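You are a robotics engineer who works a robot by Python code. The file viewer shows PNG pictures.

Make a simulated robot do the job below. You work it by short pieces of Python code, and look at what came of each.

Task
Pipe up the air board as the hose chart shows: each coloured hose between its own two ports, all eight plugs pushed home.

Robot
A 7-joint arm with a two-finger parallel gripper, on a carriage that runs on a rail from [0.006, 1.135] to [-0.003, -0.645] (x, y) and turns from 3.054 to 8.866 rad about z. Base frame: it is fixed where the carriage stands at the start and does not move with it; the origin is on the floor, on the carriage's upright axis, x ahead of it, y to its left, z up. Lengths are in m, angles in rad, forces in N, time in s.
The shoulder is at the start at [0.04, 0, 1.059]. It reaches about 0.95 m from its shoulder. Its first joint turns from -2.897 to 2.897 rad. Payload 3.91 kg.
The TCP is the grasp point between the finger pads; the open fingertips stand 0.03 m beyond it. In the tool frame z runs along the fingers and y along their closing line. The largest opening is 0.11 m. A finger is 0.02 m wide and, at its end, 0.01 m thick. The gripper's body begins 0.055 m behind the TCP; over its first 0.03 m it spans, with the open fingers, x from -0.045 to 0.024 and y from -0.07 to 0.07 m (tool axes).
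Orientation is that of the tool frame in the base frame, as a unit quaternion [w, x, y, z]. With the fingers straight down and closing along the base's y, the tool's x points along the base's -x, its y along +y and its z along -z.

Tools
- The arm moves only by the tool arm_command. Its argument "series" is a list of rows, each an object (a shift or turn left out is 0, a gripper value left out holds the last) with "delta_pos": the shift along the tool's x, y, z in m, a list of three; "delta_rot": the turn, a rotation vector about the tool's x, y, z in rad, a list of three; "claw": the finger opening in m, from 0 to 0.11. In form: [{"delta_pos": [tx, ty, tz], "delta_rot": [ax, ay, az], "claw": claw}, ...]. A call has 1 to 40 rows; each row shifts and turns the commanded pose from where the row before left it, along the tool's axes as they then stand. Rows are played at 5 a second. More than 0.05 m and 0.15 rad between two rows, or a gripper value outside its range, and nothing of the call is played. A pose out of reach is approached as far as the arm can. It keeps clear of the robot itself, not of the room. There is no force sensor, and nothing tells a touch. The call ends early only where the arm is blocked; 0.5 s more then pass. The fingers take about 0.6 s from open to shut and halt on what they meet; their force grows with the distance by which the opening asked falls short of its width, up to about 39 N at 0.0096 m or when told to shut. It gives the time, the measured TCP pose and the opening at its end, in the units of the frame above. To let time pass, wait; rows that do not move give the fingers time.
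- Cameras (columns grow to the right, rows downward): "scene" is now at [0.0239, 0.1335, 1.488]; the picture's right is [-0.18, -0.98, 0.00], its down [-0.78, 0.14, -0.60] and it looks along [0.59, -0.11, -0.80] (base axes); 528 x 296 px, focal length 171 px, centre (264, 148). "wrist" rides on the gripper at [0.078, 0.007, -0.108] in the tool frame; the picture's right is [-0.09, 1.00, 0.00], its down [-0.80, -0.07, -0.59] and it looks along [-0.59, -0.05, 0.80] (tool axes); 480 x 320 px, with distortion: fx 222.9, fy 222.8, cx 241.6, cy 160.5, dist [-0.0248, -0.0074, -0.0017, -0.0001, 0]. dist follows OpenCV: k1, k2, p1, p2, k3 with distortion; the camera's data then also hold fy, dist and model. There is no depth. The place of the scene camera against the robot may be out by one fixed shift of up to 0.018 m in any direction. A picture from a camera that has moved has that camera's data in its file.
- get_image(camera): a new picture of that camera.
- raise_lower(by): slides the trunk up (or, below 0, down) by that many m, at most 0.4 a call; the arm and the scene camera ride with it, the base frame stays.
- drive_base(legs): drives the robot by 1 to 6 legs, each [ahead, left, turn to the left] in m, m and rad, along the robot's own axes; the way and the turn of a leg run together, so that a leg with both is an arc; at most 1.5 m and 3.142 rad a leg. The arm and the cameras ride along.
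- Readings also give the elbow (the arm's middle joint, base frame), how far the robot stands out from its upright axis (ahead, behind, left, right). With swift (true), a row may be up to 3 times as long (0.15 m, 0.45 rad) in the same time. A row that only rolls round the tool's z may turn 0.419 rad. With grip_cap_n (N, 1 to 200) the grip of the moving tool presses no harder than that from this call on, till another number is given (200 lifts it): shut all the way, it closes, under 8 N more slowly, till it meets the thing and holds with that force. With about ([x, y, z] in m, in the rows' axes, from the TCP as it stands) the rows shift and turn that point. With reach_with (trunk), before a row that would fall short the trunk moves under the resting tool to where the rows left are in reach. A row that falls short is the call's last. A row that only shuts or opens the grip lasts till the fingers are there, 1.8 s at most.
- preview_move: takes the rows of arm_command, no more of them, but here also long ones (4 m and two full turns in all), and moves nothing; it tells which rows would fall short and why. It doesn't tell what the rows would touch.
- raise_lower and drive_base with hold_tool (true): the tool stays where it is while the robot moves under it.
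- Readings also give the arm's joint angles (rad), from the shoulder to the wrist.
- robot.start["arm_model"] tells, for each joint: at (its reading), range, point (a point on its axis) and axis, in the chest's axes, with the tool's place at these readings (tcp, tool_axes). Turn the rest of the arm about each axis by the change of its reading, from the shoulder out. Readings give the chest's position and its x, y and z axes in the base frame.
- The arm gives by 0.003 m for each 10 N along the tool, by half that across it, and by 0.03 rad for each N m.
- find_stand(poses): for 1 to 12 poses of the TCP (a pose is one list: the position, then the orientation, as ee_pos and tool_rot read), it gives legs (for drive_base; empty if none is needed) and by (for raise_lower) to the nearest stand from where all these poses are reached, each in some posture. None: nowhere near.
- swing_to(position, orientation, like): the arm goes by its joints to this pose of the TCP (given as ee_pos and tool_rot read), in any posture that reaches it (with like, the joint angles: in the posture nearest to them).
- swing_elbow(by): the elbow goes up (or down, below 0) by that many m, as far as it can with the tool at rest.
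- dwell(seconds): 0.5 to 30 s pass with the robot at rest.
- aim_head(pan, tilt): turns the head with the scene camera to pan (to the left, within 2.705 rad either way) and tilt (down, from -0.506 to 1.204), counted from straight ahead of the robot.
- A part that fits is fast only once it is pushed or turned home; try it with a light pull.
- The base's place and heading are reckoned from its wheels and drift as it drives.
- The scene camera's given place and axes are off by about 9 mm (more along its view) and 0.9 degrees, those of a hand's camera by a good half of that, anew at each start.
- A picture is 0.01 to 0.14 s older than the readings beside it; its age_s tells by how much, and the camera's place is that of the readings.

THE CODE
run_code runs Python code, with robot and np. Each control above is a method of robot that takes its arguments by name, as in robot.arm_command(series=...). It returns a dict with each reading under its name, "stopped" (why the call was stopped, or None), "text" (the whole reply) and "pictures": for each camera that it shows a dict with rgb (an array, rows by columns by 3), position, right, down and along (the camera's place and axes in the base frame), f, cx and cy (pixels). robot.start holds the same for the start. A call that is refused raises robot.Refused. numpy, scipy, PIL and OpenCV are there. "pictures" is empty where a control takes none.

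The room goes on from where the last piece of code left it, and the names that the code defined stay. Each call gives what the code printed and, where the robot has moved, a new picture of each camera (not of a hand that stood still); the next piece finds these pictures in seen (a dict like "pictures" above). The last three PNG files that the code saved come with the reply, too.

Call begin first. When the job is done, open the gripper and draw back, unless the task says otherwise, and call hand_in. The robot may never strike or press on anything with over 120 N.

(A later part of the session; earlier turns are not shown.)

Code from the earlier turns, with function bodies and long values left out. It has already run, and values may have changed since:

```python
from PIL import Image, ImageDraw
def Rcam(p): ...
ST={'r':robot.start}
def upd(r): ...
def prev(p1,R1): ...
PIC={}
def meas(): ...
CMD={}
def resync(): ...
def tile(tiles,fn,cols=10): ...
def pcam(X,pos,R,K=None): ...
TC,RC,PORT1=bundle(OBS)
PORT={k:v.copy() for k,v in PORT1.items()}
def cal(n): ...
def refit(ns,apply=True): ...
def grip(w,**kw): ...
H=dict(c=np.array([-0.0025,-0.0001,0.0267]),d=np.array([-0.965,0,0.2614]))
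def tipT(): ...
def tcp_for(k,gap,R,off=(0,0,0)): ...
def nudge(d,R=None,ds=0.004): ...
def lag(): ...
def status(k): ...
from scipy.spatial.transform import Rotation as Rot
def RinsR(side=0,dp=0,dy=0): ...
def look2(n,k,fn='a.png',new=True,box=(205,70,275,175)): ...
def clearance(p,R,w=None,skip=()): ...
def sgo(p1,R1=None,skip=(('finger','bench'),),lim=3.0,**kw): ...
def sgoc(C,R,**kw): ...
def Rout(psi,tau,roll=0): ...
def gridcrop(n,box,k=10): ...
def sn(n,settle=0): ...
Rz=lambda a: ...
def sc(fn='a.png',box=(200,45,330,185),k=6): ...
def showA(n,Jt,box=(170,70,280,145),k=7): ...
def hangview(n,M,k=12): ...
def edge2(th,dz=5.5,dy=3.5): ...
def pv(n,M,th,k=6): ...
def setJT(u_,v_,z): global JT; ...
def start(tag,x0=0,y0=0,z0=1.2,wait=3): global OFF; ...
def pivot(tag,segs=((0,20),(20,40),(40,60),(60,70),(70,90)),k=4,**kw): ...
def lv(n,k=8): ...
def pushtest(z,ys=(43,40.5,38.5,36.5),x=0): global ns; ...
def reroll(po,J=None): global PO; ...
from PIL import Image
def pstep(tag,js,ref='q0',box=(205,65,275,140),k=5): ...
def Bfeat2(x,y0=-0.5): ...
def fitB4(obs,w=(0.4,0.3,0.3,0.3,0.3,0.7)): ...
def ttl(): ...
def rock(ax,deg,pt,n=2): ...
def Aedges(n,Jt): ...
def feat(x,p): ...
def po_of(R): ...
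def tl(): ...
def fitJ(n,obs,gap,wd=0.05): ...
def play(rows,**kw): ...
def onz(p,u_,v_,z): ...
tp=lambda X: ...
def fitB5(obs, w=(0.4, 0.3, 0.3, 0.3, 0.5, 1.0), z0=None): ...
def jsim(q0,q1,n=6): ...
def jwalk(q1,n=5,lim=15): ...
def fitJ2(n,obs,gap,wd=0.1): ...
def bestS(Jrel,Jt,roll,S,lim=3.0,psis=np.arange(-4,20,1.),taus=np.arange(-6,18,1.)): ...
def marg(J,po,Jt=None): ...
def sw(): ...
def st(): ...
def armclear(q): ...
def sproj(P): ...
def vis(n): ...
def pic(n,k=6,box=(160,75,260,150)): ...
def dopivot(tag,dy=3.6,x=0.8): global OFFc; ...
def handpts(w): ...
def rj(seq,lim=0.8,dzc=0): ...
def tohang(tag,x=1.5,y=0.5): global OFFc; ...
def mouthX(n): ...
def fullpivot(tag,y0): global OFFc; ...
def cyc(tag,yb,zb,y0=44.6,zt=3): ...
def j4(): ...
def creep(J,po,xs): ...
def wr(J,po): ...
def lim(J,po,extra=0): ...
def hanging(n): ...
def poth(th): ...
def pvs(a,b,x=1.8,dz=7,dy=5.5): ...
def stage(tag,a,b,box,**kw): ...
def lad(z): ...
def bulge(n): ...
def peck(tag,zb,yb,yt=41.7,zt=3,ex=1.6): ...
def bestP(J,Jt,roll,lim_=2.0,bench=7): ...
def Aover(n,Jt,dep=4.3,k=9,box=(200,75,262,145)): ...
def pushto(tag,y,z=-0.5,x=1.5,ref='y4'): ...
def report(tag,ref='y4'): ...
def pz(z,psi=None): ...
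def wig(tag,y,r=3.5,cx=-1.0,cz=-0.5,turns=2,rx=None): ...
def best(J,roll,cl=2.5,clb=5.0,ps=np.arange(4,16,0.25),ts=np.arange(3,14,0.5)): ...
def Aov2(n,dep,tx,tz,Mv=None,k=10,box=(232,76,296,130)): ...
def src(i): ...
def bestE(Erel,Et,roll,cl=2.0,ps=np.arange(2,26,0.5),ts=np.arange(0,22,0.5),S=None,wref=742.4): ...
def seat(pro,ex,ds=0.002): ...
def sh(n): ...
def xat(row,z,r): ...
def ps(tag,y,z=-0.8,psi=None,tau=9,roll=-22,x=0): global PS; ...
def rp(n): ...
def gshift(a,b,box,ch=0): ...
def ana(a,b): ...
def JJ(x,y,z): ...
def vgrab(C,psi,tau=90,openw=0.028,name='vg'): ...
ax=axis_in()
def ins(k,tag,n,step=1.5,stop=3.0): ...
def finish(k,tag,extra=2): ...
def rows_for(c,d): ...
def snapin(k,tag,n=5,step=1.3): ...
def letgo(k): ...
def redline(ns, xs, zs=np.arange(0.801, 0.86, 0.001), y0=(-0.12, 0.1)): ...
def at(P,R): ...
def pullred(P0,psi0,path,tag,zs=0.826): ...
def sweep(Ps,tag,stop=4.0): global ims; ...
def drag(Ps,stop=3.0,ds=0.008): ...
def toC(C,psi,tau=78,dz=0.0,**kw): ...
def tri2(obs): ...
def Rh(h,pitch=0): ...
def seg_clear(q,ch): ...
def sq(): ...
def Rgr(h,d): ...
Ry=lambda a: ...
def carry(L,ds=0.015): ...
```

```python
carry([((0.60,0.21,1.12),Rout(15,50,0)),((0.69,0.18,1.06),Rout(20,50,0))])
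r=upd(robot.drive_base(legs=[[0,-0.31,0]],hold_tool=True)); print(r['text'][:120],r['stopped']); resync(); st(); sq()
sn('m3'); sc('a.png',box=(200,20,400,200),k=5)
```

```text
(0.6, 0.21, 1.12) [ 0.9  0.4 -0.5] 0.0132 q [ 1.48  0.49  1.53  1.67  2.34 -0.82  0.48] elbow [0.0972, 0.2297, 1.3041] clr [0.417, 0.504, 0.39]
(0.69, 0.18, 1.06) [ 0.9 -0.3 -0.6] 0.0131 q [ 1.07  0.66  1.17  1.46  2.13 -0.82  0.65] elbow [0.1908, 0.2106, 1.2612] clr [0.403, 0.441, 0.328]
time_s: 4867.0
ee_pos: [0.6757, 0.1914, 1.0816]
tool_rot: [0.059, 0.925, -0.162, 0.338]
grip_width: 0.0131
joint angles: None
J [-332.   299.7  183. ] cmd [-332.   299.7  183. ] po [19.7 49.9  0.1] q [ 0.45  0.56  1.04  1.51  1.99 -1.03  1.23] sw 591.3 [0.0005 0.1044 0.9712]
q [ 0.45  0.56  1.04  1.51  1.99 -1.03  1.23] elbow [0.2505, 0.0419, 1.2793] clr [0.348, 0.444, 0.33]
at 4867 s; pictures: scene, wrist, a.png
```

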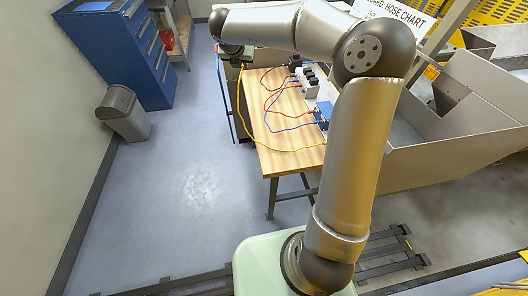

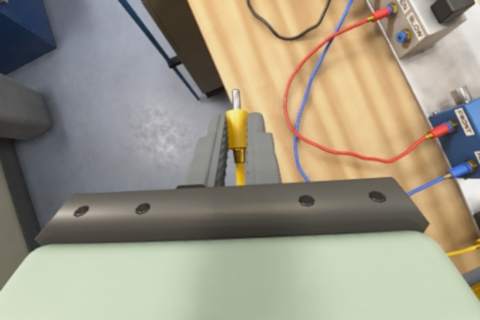

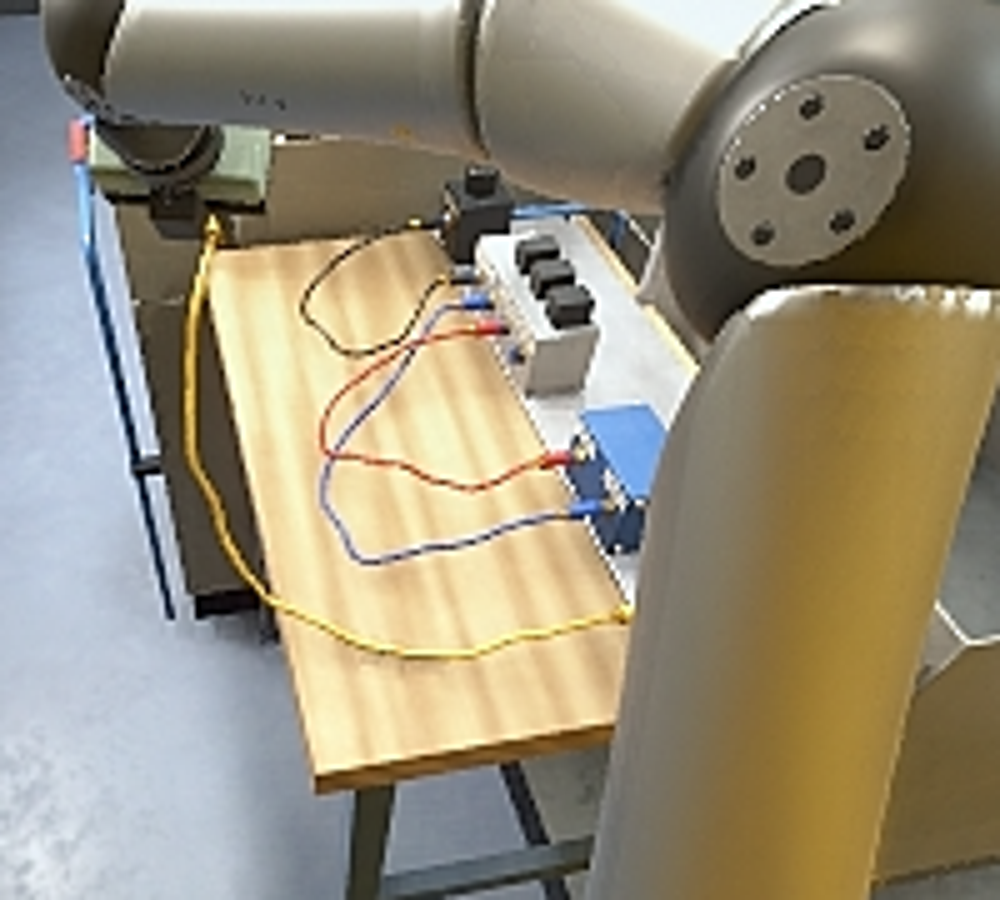

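```python
R=RinsR(-15)
carry([((0.77,0.10,1.00),Rout(40,48,10)),((0.78,0.03,0.94),Rout(65,48,18))])
sgo(tcp_for('BLOW',0.07,R,(0.01,0,0.035)),R,ds=0.015,da=0.08); sn('f0')
sgo(tcp_for('BLOW',0.045,R,(-0.01,0,0.012)),R,ds=0.01); sn('f1')
sgo(tcp_for('BLOW',0.028,R,(0,0,0.002)),R,ds=0.006); sn('f2'); st()
x=refit(['f0','f1','f2'],apply=False)
e,s_=look2('f2','BLOW',new=False,box=(205,35,275,160)); sc('b.png',box=(200,40,400,200),k=5)
```

```text
(0.77, 0.1, 1.0) [-0.7 -0.4  0.4] 0.0131 q [ 0.28  0.78  0.79  1.23  1.85 -1.14  1.61] elbow [0.3235, 0.0509, 1.2221] clr [0.331, 0.375, 0.267]
(0.78, 0.03, 0.94) [ 0.7 -0.1  1.2] 0.0131 q [ 0.17  0.97  0.64  0.95  1.86 -1.35  1.96] elbow [0.3705, 0.0702, 1.1591] clr [0.3, 0.315, 0.208]
J [-274.2   32.4  -26. ] cmd [-274.8   30.4  -25.6] po [73.  48.  22.5] q [ 0.27  1.07  0.56  0.99  1.84 -1.25  2.17] sw 686.8 [0.0006 0.1042 0.9712]
refit [('f0', 'BLOW'), ('f1', 'BLOW'), ('f2', 'BLOW')] shift mm [ 0.2 -1.8  0.1] yaw deg -0.01 cost 0.9
f2 tip-port [ 0.9 30.6  1.5] bore at [-0.7  0.   2. ] s 0.94 tip-bore [ 1.6 30.6 -0.5] axis err deg [ 0.1  0.  -0.1]
at 4876 s; pictures: scene, wrist, a.png, b.png
```

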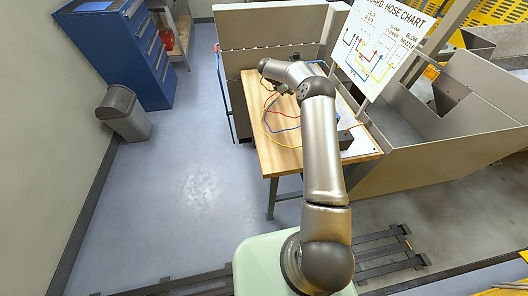

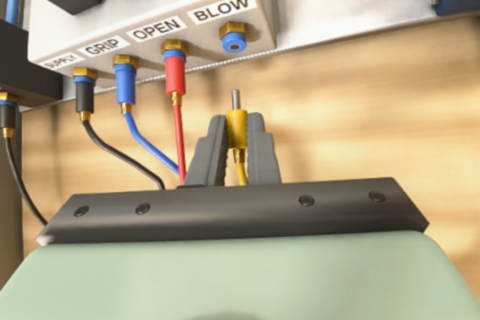

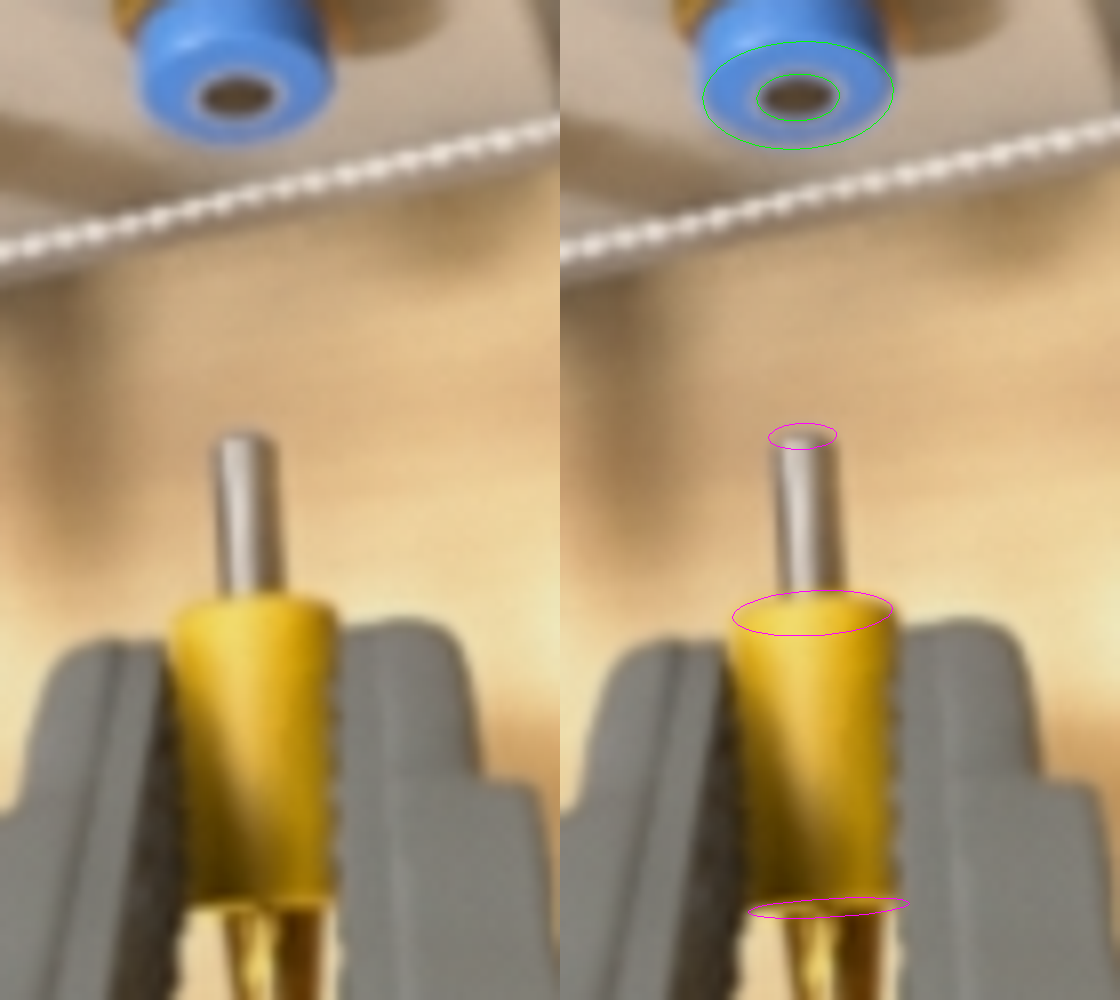

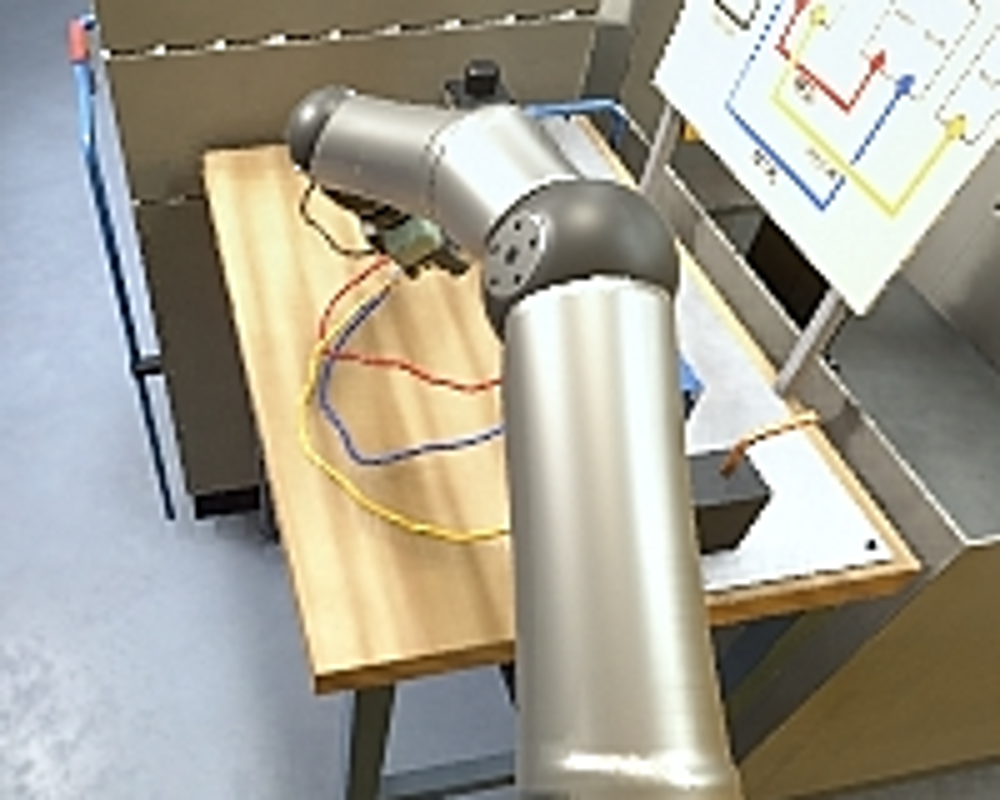

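```python
for k in PORT: PORT[k]=PORT[k]+np.array([0.0002,-0.0018,0.0001])
H['c']=H['c']-0.0003*H['d']
T=tcp_for('BLOW',0.012,R,(0,0,-0.0003)); nudge(T-CMD['p'],ds=0.005); e,s_=look2('f3','BLOW',fn=None)
T=tcp_for('BLOW',0.004,R,(0,0,-0.0003)); nudge(T-CMD['p'],ds=0.004); e,s_=look2('f4','BLOW',box=(205,60,275,160),fn='b.png')
yl=CMD['R'][:,1]; lat=e@yl; print('lat',lat*1000); nudge(-0.6*lat*yl); BI=(212,72,262,125)
ins('BLOW','ma',8)
```

```text
f3 tip-port [ 0.5 12.3 -0.6] bore at [ 0.6  0.  -2.3] s 0.9 tip-bore [-0.1 12.3  1.8] axis err deg [ 0.1 -0.  -0.1]
f4 tip-port [ 0.4  3.7 -0.4] bore at [ 0.3  0.  -3. ] s 0.73 tip-bore [0.2 3.7 2.6] axis err deg [ 0.1 -0.  -0.1]
lat -0.8206191412604249
tip meas [-0.6  3.  -1.3] cmd [-0.5  2.5 -0.5] lag [-0.1  0.5 -0.9] rot [0.11 0.15 0.14] w 0.0131
tip meas [-0.9  1.5 -0.5] cmd [-0.5  1.  -0.5] lag [-0.5  0.5 -0.1] rot [0.09 0.16 0.12] w 0.0131
tip meas [-0.1  0.3  0.1] cmd [-0.5 -0.5 -0.5] lag [0.4 0.8 0.6] rot [0.1  0.01 0.11] w 0.0131
tip meas [-0.4 -0.5  0.1] cmd [-0.5 -2.  -0.5] lag [0.1 1.4 0.5] rot [0.21 0.13 0.1 ] w 0.0131
tip meas [-0.5 -0.9 -0.2] cmd [-0.5 -3.5 -0.5] lag [-0.   2.6  0.2] rot [0.11 0.13 0.15] w 0.0131
tip meas [-0.3 -0.8  0.2] cmd [-0.5 -5.  -0.5] lag [0.2 4.2 0.7] rot [0.27 0.05 0.24] w 0.0131
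at 4884 s; pictures: scene, wrist, b.png, a.png
```

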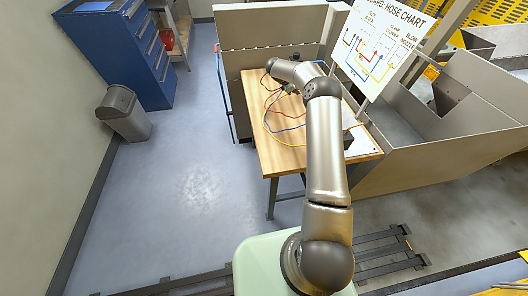

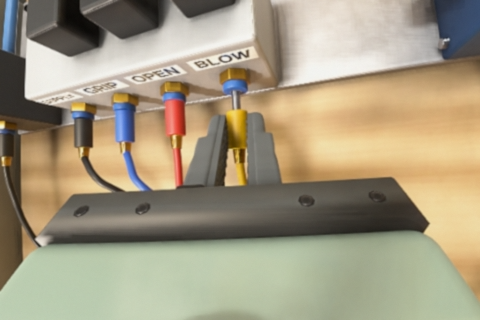

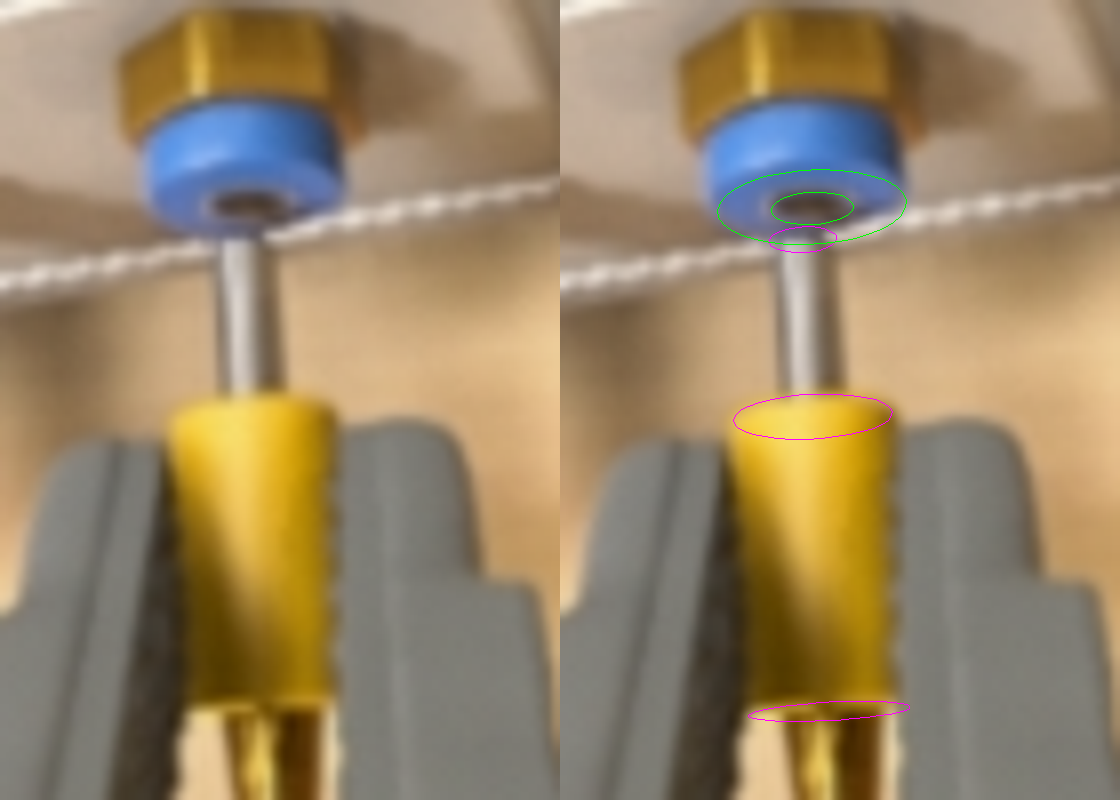

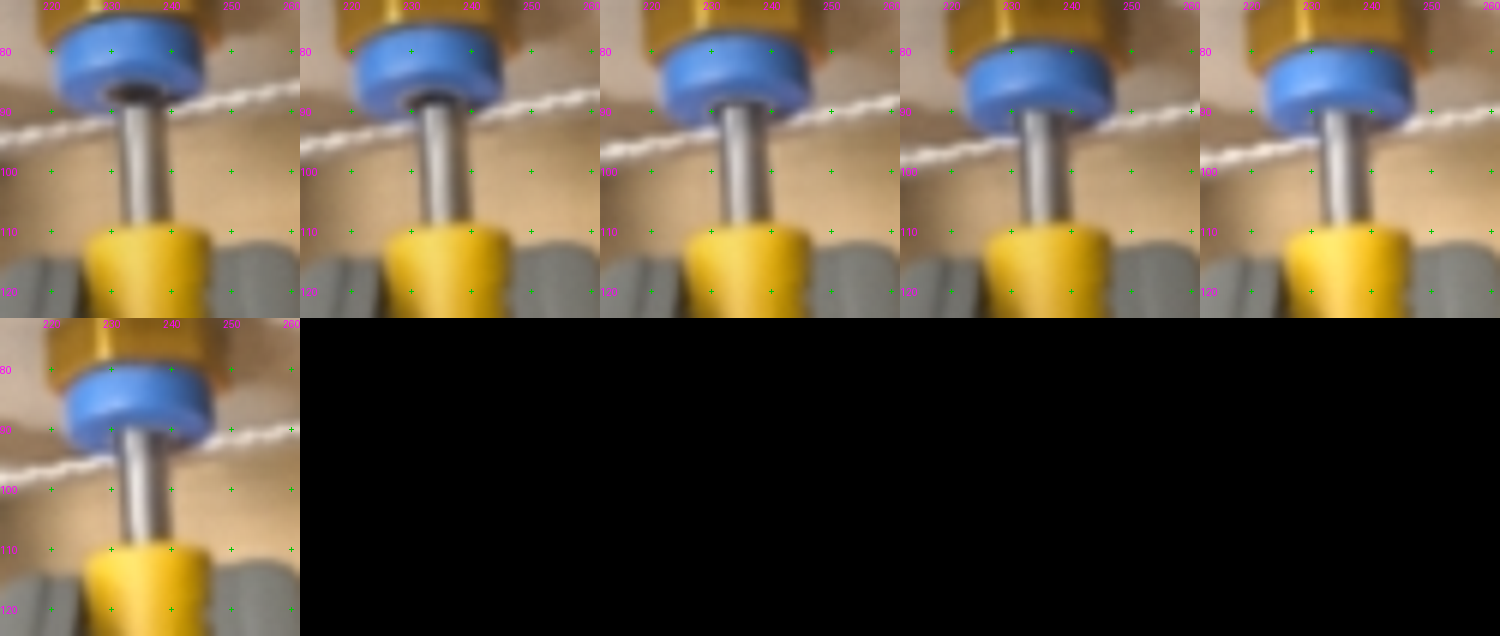

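```python
nudge(-ax*0.0045,ds=0.003); nudge([0.0005,0,-0.0013]); sn('mb'); status('BLOW')
ins('BLOW','mc',6,stop=3.5)
```

```text
tip meas [-0.  -2.4  0.2] cmd [ 0.  -0.5 -1.8] lag [-0.  -1.9  2. ] rot [-0.21  0.01 -0.  ] w 0.0131
tip meas [ 0.  -2.5 -0.2] cmd [ 0.  -2.  -1.8] lag [ 0.  -0.6  1.5] rot [-0.28 -0.02  0.07] w 0.0131
tip meas [-0.4 -3.5 -0.4] cmd [ 0.  -3.5 -1.8] lag [-0.4 -0.   1.4] rot [-0.27 -0.03  0.11] w 0.0131
tip meas [-0.  -3.2 -0.7] cmd [ 0.  -5.  -1.8] lag [-0.1  1.8  1. ] rot [-0.09  0.08  0.12] w 0.0131
tip meas [-0.4 -3.7 -1.3] cmd [ 0.  -6.5 -1.8] lag [-0.4  2.8  0.5] rot [0.   0.11 0.15] w 0.0131
tip meas [-0.2 -3.8 -1.4] cmd [ 0.  -8.  -1.8] lag [-0.2  4.2  0.4] rot [0.07 0.05 0.34] w 0.0131
at 4887 s; pictures: scene, wrist, a.png
```

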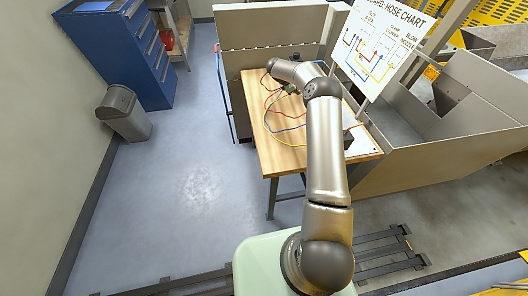

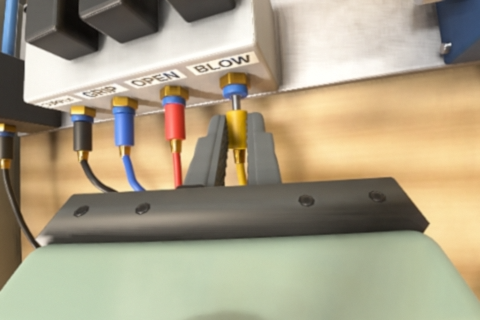

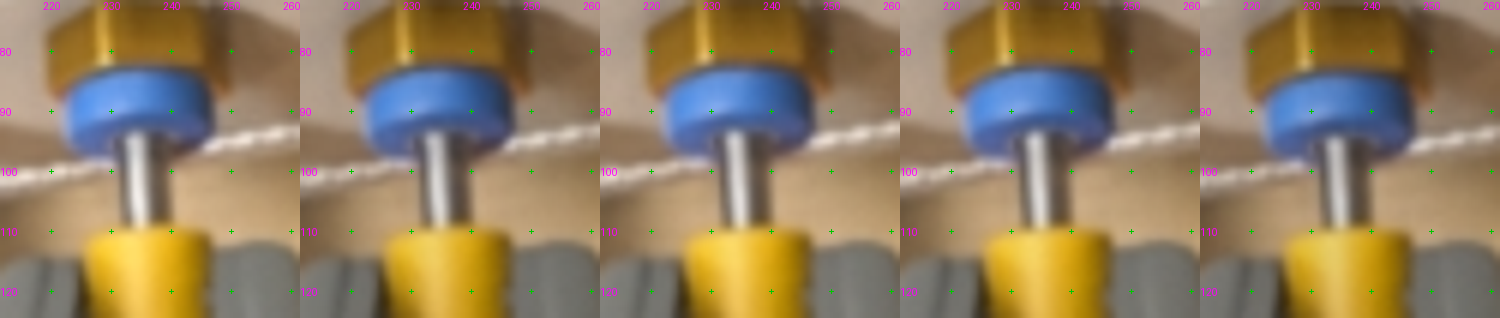

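```python
nudge([-0.0003,0,0.001]); sn('md'); status('BLOW'); BI=(212,76,262,126)
ins('BLOW','me',5,step=1.5,stop=6.0)
```

```text
tip meas [-0.3 -4.4 -1.4] cmd [-0.3 -8.  -0.8] lag [-0.   3.5 -0.6] rot [0.07 0.05 0.3 ] w 0.0131
tip meas [-0.1 -4.6 -1.5] cmd [-0.3 -9.5 -0.8] lag [ 0.2  4.9 -0.7] rot [0.17 0.07 0.37] w 0.0131
tip meas [-0.1 -7.4 -0.7] cmd [ -0.3 -11.   -0.8] lag [0.2 3.6 0.1] rot [0.25 0.15 0.23] w 0.0131
tip meas [-0.5 -9.  -1. ] cmd [ -0.3 -12.5  -0.8] lag [-0.2  3.5 -0.3] rot [0.33 0.21 0.18] w 0.0131
tip meas [-0.4 -8.  -1.3] cmd [ -0.3 -14.   -0.8] lag [-0.1  6.  -0.5] rot [0.48 0.23 0.14] w 0.0131
tip meas [ 0.2 -7.8 -2.3] cmd [ -0.3 -15.5  -0.8] lag [ 0.5  7.7 -1.5] rot [0.52 0.23 0.28] w 0.0131
at 4889 s; pictures: scene, wrist, a.png
```

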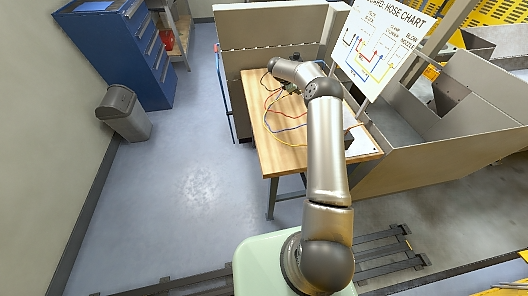

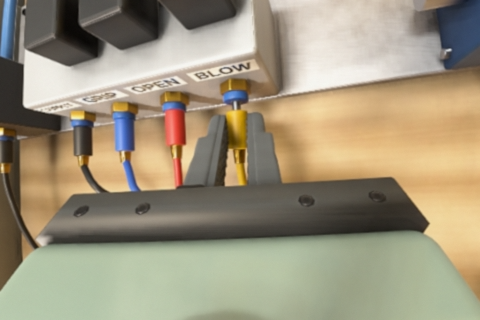

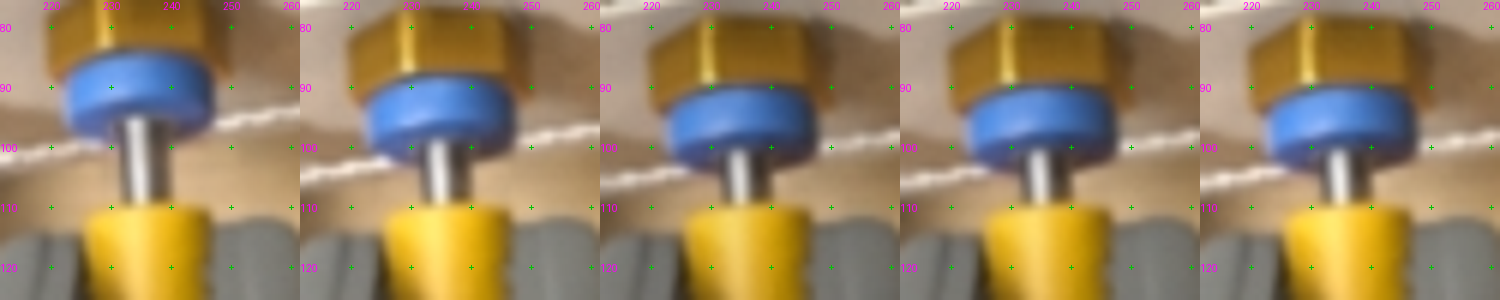

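```python
nudge(-ax*0.0035,ds=0.002); sn('mf'); status('BLOW')
def rockp(axis,deg):
    R0=CMD['R']; pt=tipT()-0.006*H['d']; Pm=CMD['p']+R0@pt; R1=Rot.from_rotvec(np.array(axis)*np.radians(deg)).as_matrix()@R0; nudge(Pm-R1@pt-CMD['p'],R1,ds=0.002)
ims=[]
for i,(a_,d_) in enumerate((([1,0,0],-1.5),([1,0,0],3.0),([1,0,0],-1.5),([0,0,1],1.0),([0,0,1],-1.0))):
    rockp(a_,d_); sn('mg%d'%i); print(a_,d_,end=' '); status('BLOW'); ims.append(gridcrop('mg%d'%i,BI,6))
tile(ims,'a.png',5)
```

```text
tip meas [ 0.2 -7.9 -2.6] cmd [ -0.3 -12.   -0.8] lag [ 0.5  4.1 -1.9] rot [0.36 0.19 0.18] w 0.0131
[1, 0, 0] -1.5 tip meas [ 0.3 -9.  -2.6] cmd [ -0.3 -12.   -0.6] lag [ 0.6  2.9 -2. ] rot [0.58 0.03 0.23] w 0.0131
[1, 0, 0] 3.0 tip meas [ 0.1 -8.8 -2.4] cmd [ -0.3 -12.   -0.9] lag [ 0.4  3.2 -1.5] rot [0.21 0.26 0.14] w 0.0131
[1, 0, 0] -1.5 tip meas [ 0.5 -7.9 -2. ] cmd [ -0.3 -12.   -0.8] lag [ 0.8  4.1 -1.3] rot [0.5  0.06 0.41] w 0.0131
[0, 0, 1] 1.0 tip meas [ 0.1 -8.4 -2.6] cmd [ -0.2 -12.   -0.8] lag [ 0.3  3.5 -1.9] rot [0.27 0.04 0.28] w 0.0131
[0, 0, 1] -1.0 tip meas [ 0.1 -8.6 -2.4] cmd [ -0.3 -12.   -0.8] lag [ 0.4  3.4 -1.7] rot [0.09 0.14 0.71] w 0.0131
at 4892 s; pictures: scene, wrist, a.png
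```

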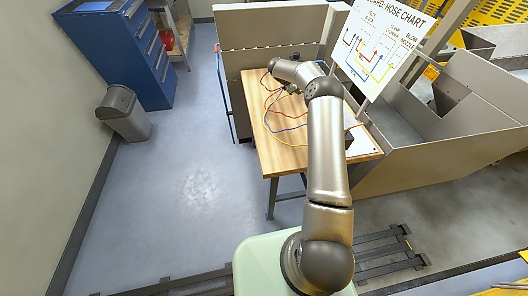

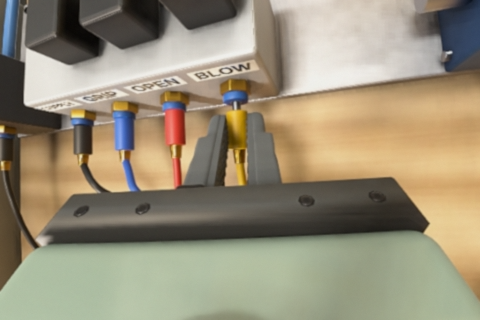

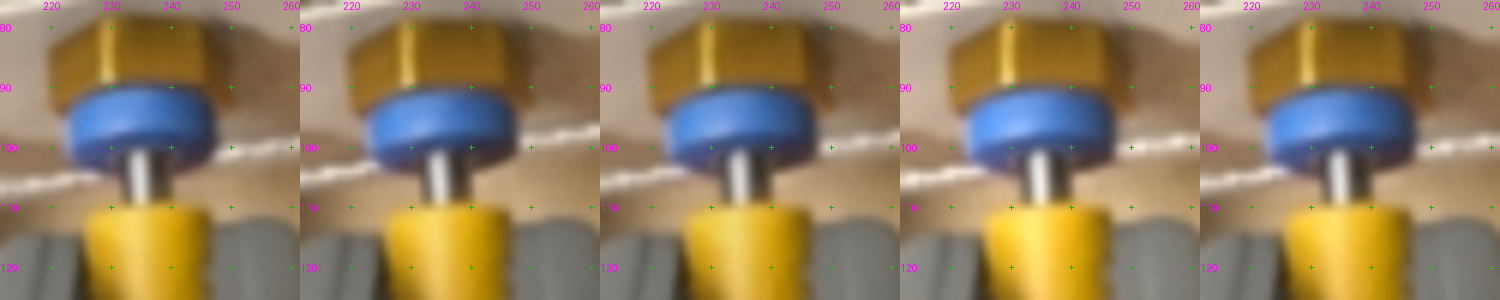

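```python
nudge([0.0005,0,-0.0018]); sn('mh'); status('BLOW')
ins('BLOW','mi',4,step=1.5,stop=6.0)
```

```text
tip meas [ 0.7 -8.7 -1.6] cmd [  0.2 -12.   -2.6] lag [0.5 3.3 1. ] rot [ 0.06 -0.    0.45] w 0.0131
tip meas [ 0.5 -8.7 -1.7] cmd [  0.2 -13.5  -2.6] lag [0.3 4.8 0.9] rot [ 0.13 -0.01  0.42] w 0.0131
tip meas [ 0.6 -8.1 -2.3] cmd [  0.2 -15.   -2.6] lag [0.4 6.9 0.3] rot [ 0.19 -0.01  0.53] w 0.0131
at 4893 s; pictures: scene, wrist, a.png
```

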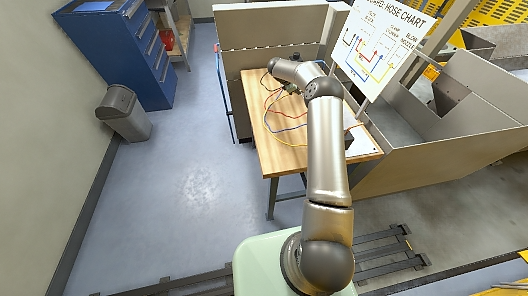

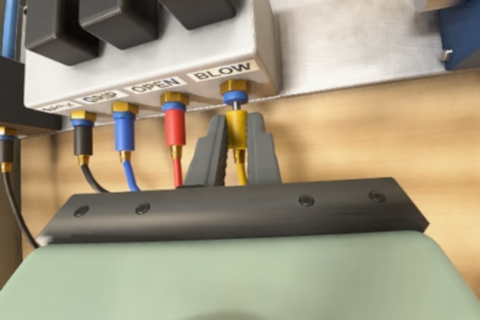

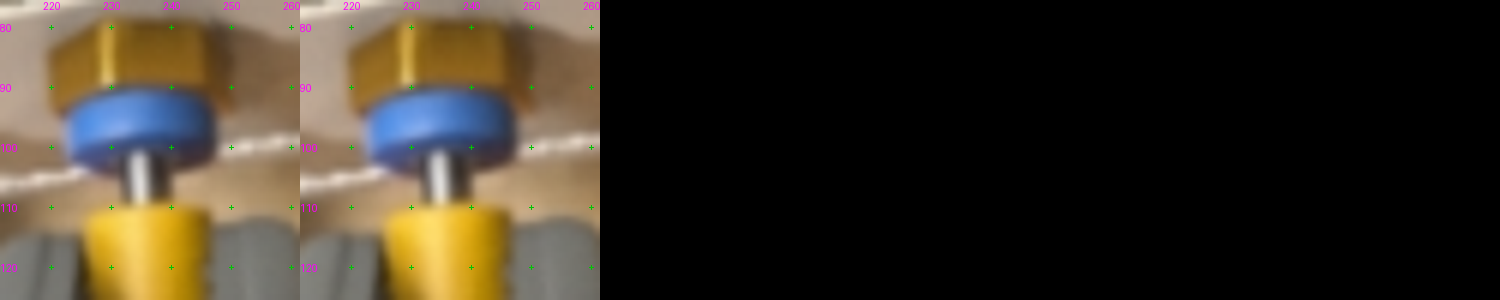

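```python
nudge(-ax*0.002+[0,0,0.0009],ds=0.002); sn('mj'); status('BLOW')
ims=[]
for i in range(5):
    rockp([1,0,0],1.2); sn('mk%d'%i); status('BLOW'); ims.append(gridcrop('mk%d'%i,BI,6))
    tm,tc,rv=lag()
    if (tm-PORT['BLOW'])[1]<-0.0105: break
tile(ims,'a.png',5)
```

```text
tip meas [ 0.3 -8.6 -2.8] cmd [  0.2 -13.   -1.7] lag [ 0.1  4.4 -1.2] rot [0.51 0.17 0.18] w 0.0131
tip meas [ 0.8 -7.9 -2.2] cmd [  0.2 -13.   -1.8] lag [ 0.6  5.1 -0.4] rot [0.28 0.08 0.4 ] w 0.0131
tip meas [ 0.4 -7.9 -3. ] cmd [  0.2 -13.   -1.9] lag [ 0.2  5.1 -1.1] rot [0.52 0.21 0.03] w 0.0131
tip meas [ 0.4 -8.5 -2.7] cmd [  0.2 -13.   -2. ] lag [ 0.3  4.4 -0.6] rot [0.11 0.16 0.12] w 0.0131
tip meas [ 0.4 -8.7 -2.9] cmd [  0.2 -13.   -2.2] lag [ 0.2  4.2 -0.8] rot [0.09 0.08 0.19] w 0.0131
tip meas [ 0.4 -9.1 -3.5] cmd [  0.2 -13.   -2.3] lag [ 0.2  3.8 -1.2] rot [ 0.18 -0.12  0.41] w 0.0131
at 4896 s; pictures: scene, wrist, a.png
```

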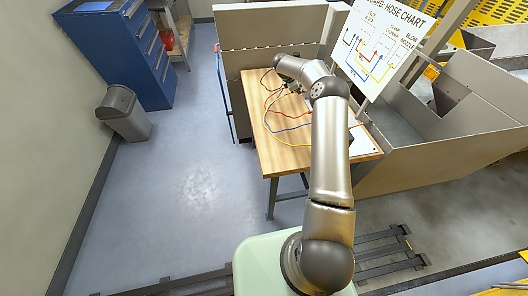

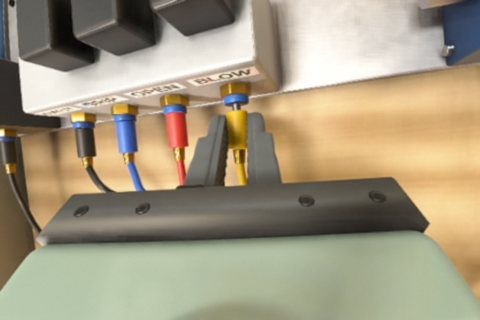

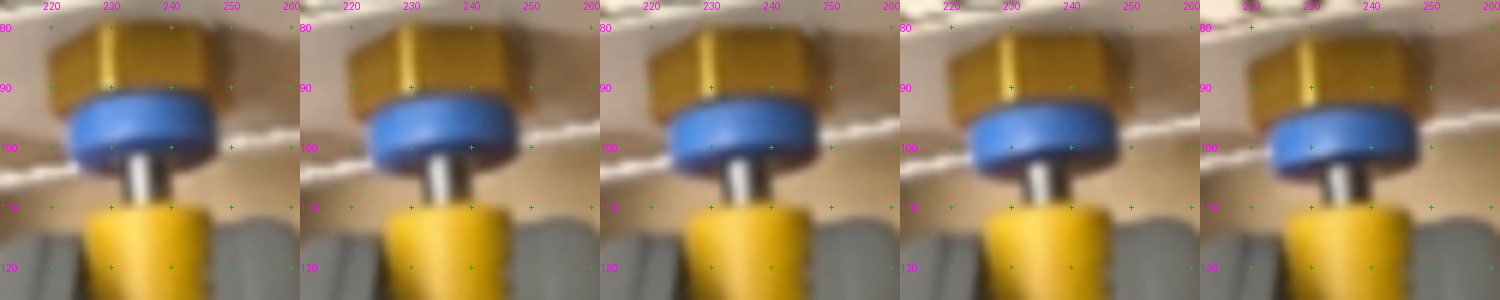

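```python
nudge([0,0,-0.0005]); BI=(212,80,262,130)
ins('BLOW','ml',4,step=1.3,stop=6.5)
```

```text
tip meas [ 0.8 -9.4 -3. ] cmd [  0.2 -14.3  -2.8] lag [ 0.6  4.8 -0.2] rot [ 0.23 -0.19  0.49] w 0.0131
tip meas [  0.7 -10.3  -3.1] cmd [  0.2 -15.6  -2.8] lag [ 0.5  5.2 -0.3] rot [ 0.23 -0.07  0.36] w 0.0131
tip meas [  0.7 -10.4  -3.2] cmd [  0.2 -16.9  -2.8] lag [ 0.5  6.4 -0.5] rot [ 0.46 -0.04  0.44] w 0.0131
tip meas [  1.  -10.   -3.8] cmd [  0.2 -18.2  -2.8] lag [ 0.8  8.1 -1. ] rot [0.68 0.02 0.38] w 0.0131
at 4898 s; pictures: scene, wrist, a.png
```

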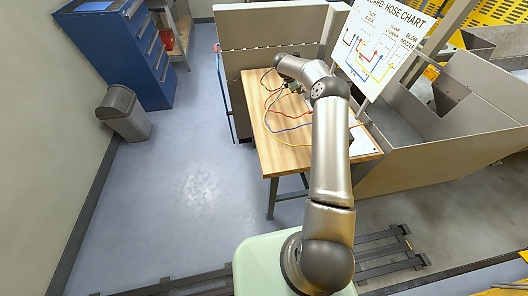

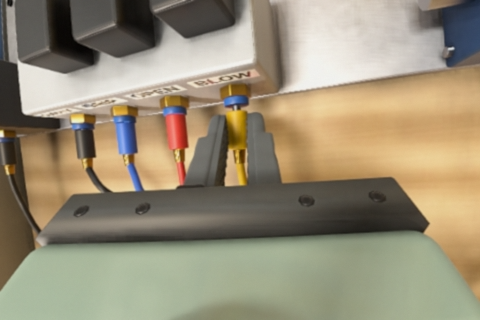

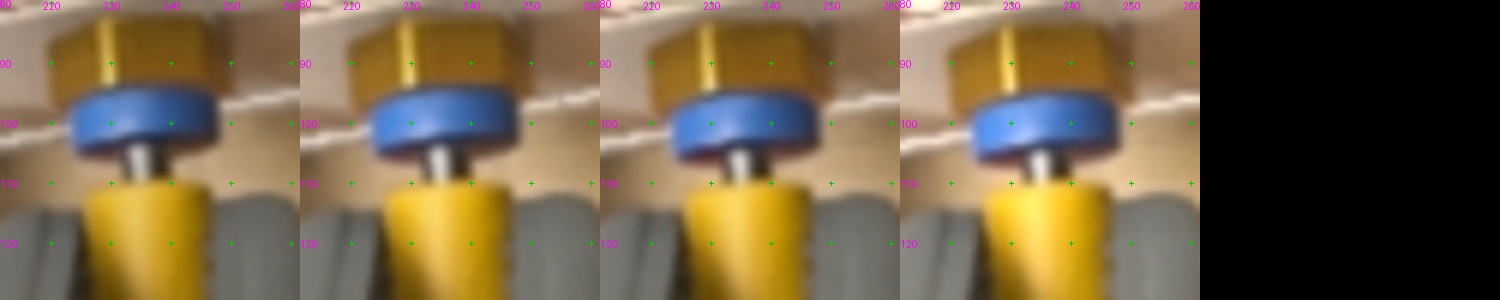

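```python
nudge([0.0004,0,-0.0003]); ims=[]
for i in range(5):
    nudge(ax*0.0013,ds=0.002); sn('mm%d'%i); status('BLOW'); ims.append(gridcrop('mm%d'%i,BI,6)); tm,tc,rv=lag()
    if (tm-PORT['BLOW'])[1]<-0.0133 or (tm-tc)[1]>0.0125: break
tile(ims,'a.png',5)
```

```text
tip meas [  0.4 -13.2  -3.6] cmd [  0.6 -19.5  -3.1] lag [-0.1  6.2 -0.5] rot [0.42 0.07 0.18] w 0.0131
tip meas [  0.6 -13.9  -3.8] cmd [  0.6 -20.8  -3.1] lag [ 0.   6.9 -0.7] rot [0.46 0.1  0.31] w 0.0131
at 4899 s; pictures: scene, wrist, a.png
```

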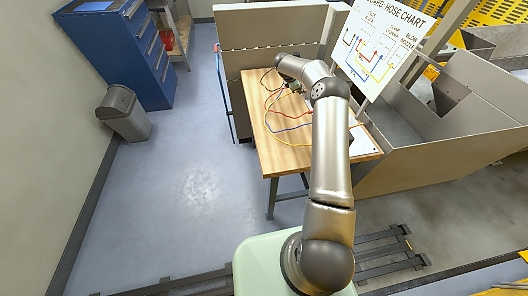

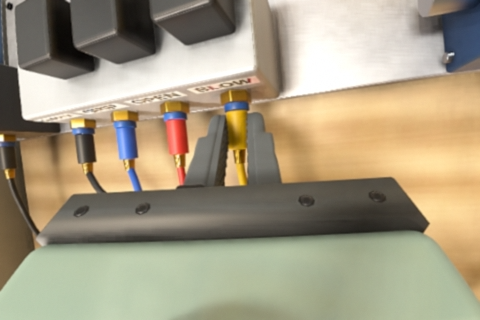

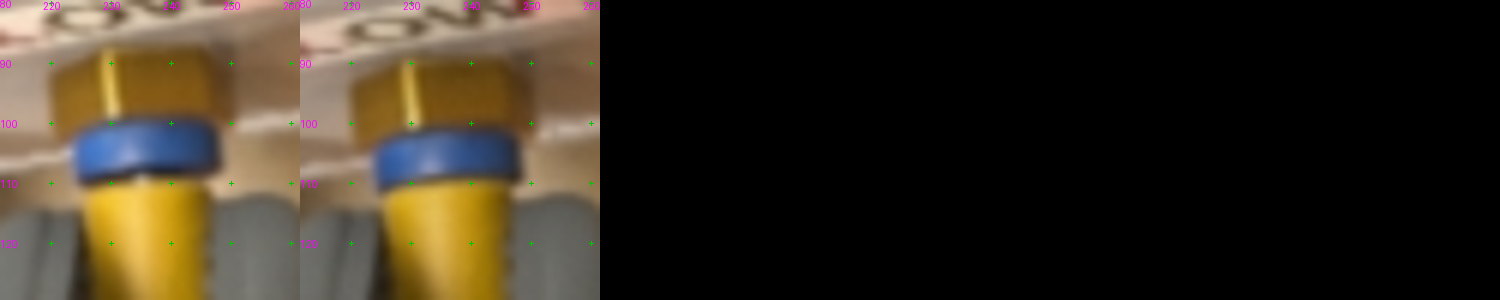

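```python
finish('BLOW','mn',extra=3)
```

```text
tip meas [  0.8 -14.2  -3.3] cmd [  0.6 -22.   -3.1] lag [ 0.2  7.7 -0.2] rot [ 0.42 -0.09  0.38] w 0.0131
tip meas [  0.7 -14.   -3.2] cmd [  0.6 -23.2  -3.1] lag [ 0.1  9.2 -0.1] rot [ 0.41 -0.13  0.49] w 0.0131
tip meas [  0.8 -13.7  -3.4] cmd [  0.6 -24.4  -3.1] lag [ 0.3 10.7 -0.3] rot [ 0.55 -0.01  0.61] w 0.0131
tip meas [  0.5 -14.8  -1.7] cmd [  0.6 -14.2  -3.1] lag [-0.1 -0.6  1.4] rot [-0.01 -0.16  0.27] w 0.0131
tip meas [  0.5 -14.7  -1.8] cmd [  0.6 -10.2  -3.1] lag [-0.1 -4.6  1.3] rot [-0.5  -0.08 -0.09] w 0.0131
tip meas [  0.6 -15.4  -1.2] cmd [  0.6 -14.2  -3.1] lag [ 0.1 -1.2  1.9] rot [-0.41 -0.18  0.02] w 0.0131
at 4903 s; pictures: scene, wrist, a.png
```

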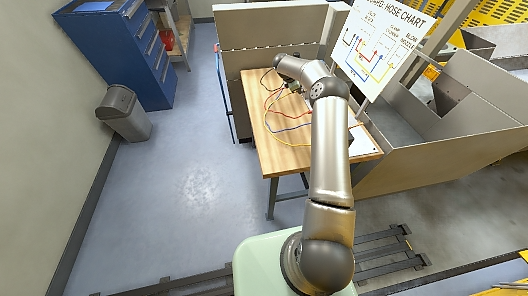

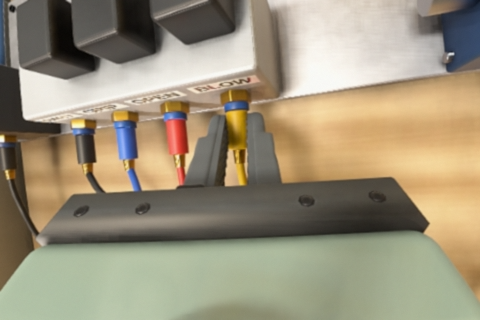

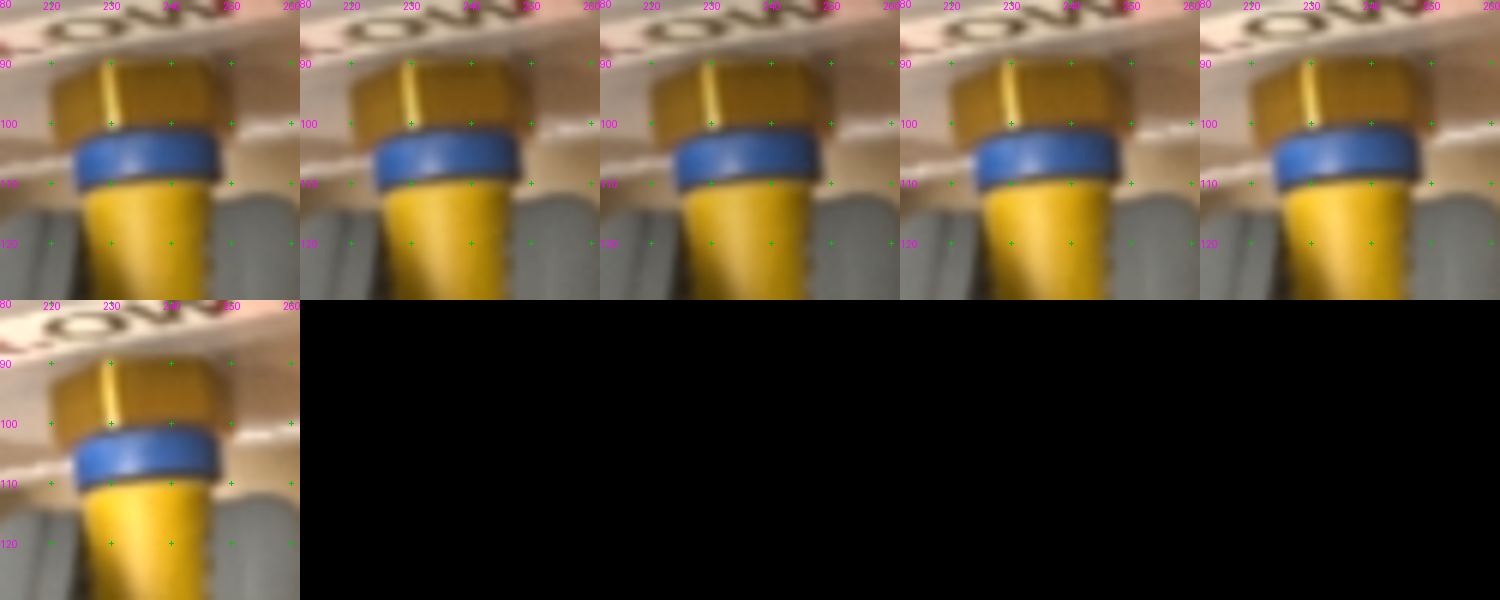

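```python
nudge([0,0,0.001]); letgo('BLOW')
sgo(CMD['p']+[0,0,0.04],ds=0.012,claw=0.11)
def campose(X,R): return np.array(X)-R@TC
for s_,X in ((-25,(0.78,-0.118,1.02)),(-40,(0.83,-0.118,1.02)),(-55,(0.86,-0.118,1.0)),(-65,(0.89,-0.118,0.99))):
    Rr=RinsR(s_); T=campose(X,Rr); print(s_,T,clearance(T,Rr,0.11)[:2],prev(T,Rr)[:100])
```

```text
-25 [ 0.8454 -0.1318  0.9051] [(-18.5, 'finger', 'valve'), (4.2, 'finger', 'cOPEN')] would fall short: row 2 (row 2: the arm is stretched; short by 0.013 m and 0.017 rad; no clear postu
-40 [ 0.9229 -0.1318  0.9259] [(-12.0, 'finger', 'valve'), (4.8, 'finger', 'sol')] would fall short: row 2 (row 2: the arm is stretched; short by 0.082 m and 0.192 rad; no clear postu
-55 [ 0.9741 -0.1319  0.9332] [(-7.3, 'finger', 'valve'), (13.1, 'finger', 'cSUPPLY')] would fall short: row 2, 3 (row 2: the arm is stretched; short by 0.041 m and 0.122 rad; no clear po
-65 [ 1.014  -0.1319  0.944 ] [(2.8, 'finger', 'reg'), (24.1, 'finger', 'valve')] would fall short: row 2, 3 (row 2: the arm is stretched; short by 0.062 m and 0.192 rad; no clear po
at 4909 s; pictures: scene, wrist, b.png
```

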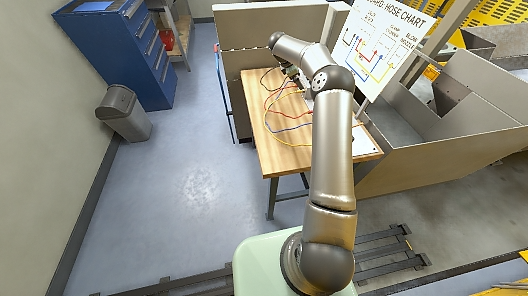

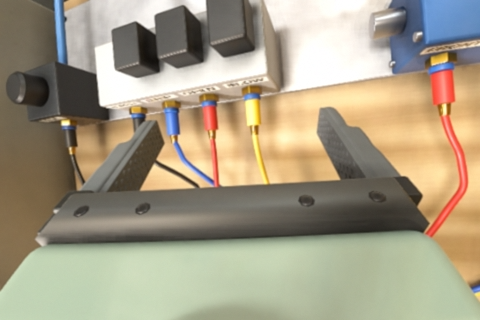

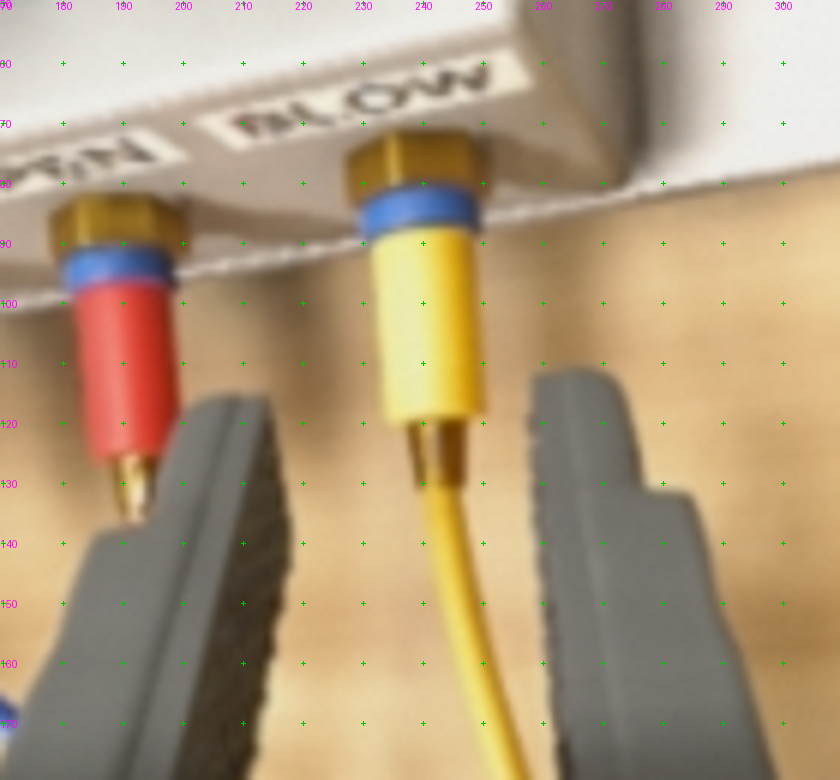

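```python
grip(0.075)
sgo([0.76,-0.05,0.99],Rout(40,45,10),ds=0.02)
L=[('v0',(0.79,-0.115,1.075),Rout(0,42,0)),('v1',(0.88,-0.115,1.075),Rout(0,22,0))]
for n,X,Rr in L:
    T=campose(X,Rr); print(T,clearance(T,Rr,0.075)[:2],prev(T,Rr)[:100])
for n,X,Rr in L:
    T=campose(X,Rr)
    if clearance(T,Rr,0.075)[0][0]>25 and prev(T,Rr).startswith('every'): sgo(T,Rr,ds=0.02,lim=20); sn(n); sq()
def seatcrop(n,k,h=17,z=11):
    p=cal(n); u,v=pcam(PORT[k]+[0,0.006,0],p['position'],Rcam(p))[0]; u,v=int(u),int(v)
    im=Image.fromarray(PIC[n]['rgb']).crop((u-2*h+8,v-h,u+2*h-8,v+h)); im=im.resize((im.width*z,im.height*z),Image.BICUBIC); ImageDraw.Draw(im).text((5,5),k+' '+n,fill=(255,0,255)); return im
tile([seatcrop('v0',k) for k in ('BLOW','OPEN','GRIP','SUPPLY')]+[seatcrop('v1',k) for k in ('SUPPLY','OUT')],'a.png',3)
```

```text
[ 0.8221 -0.1043  0.9464] [(15.7, 'finger', 'sol'), (37.9, 'finger', 'valve')] every row is in reach
[ 0.9542 -0.1043  0.9652] [(49.4, 'body', 'sol'), (63.9, 'body', 'valve')] would fall short: row 3 (row 3: the arm is stretched; short by 0.016 m and 0.07 rad; no clear postur
at 4911 s; pictures: scene, wrist, a.png
```

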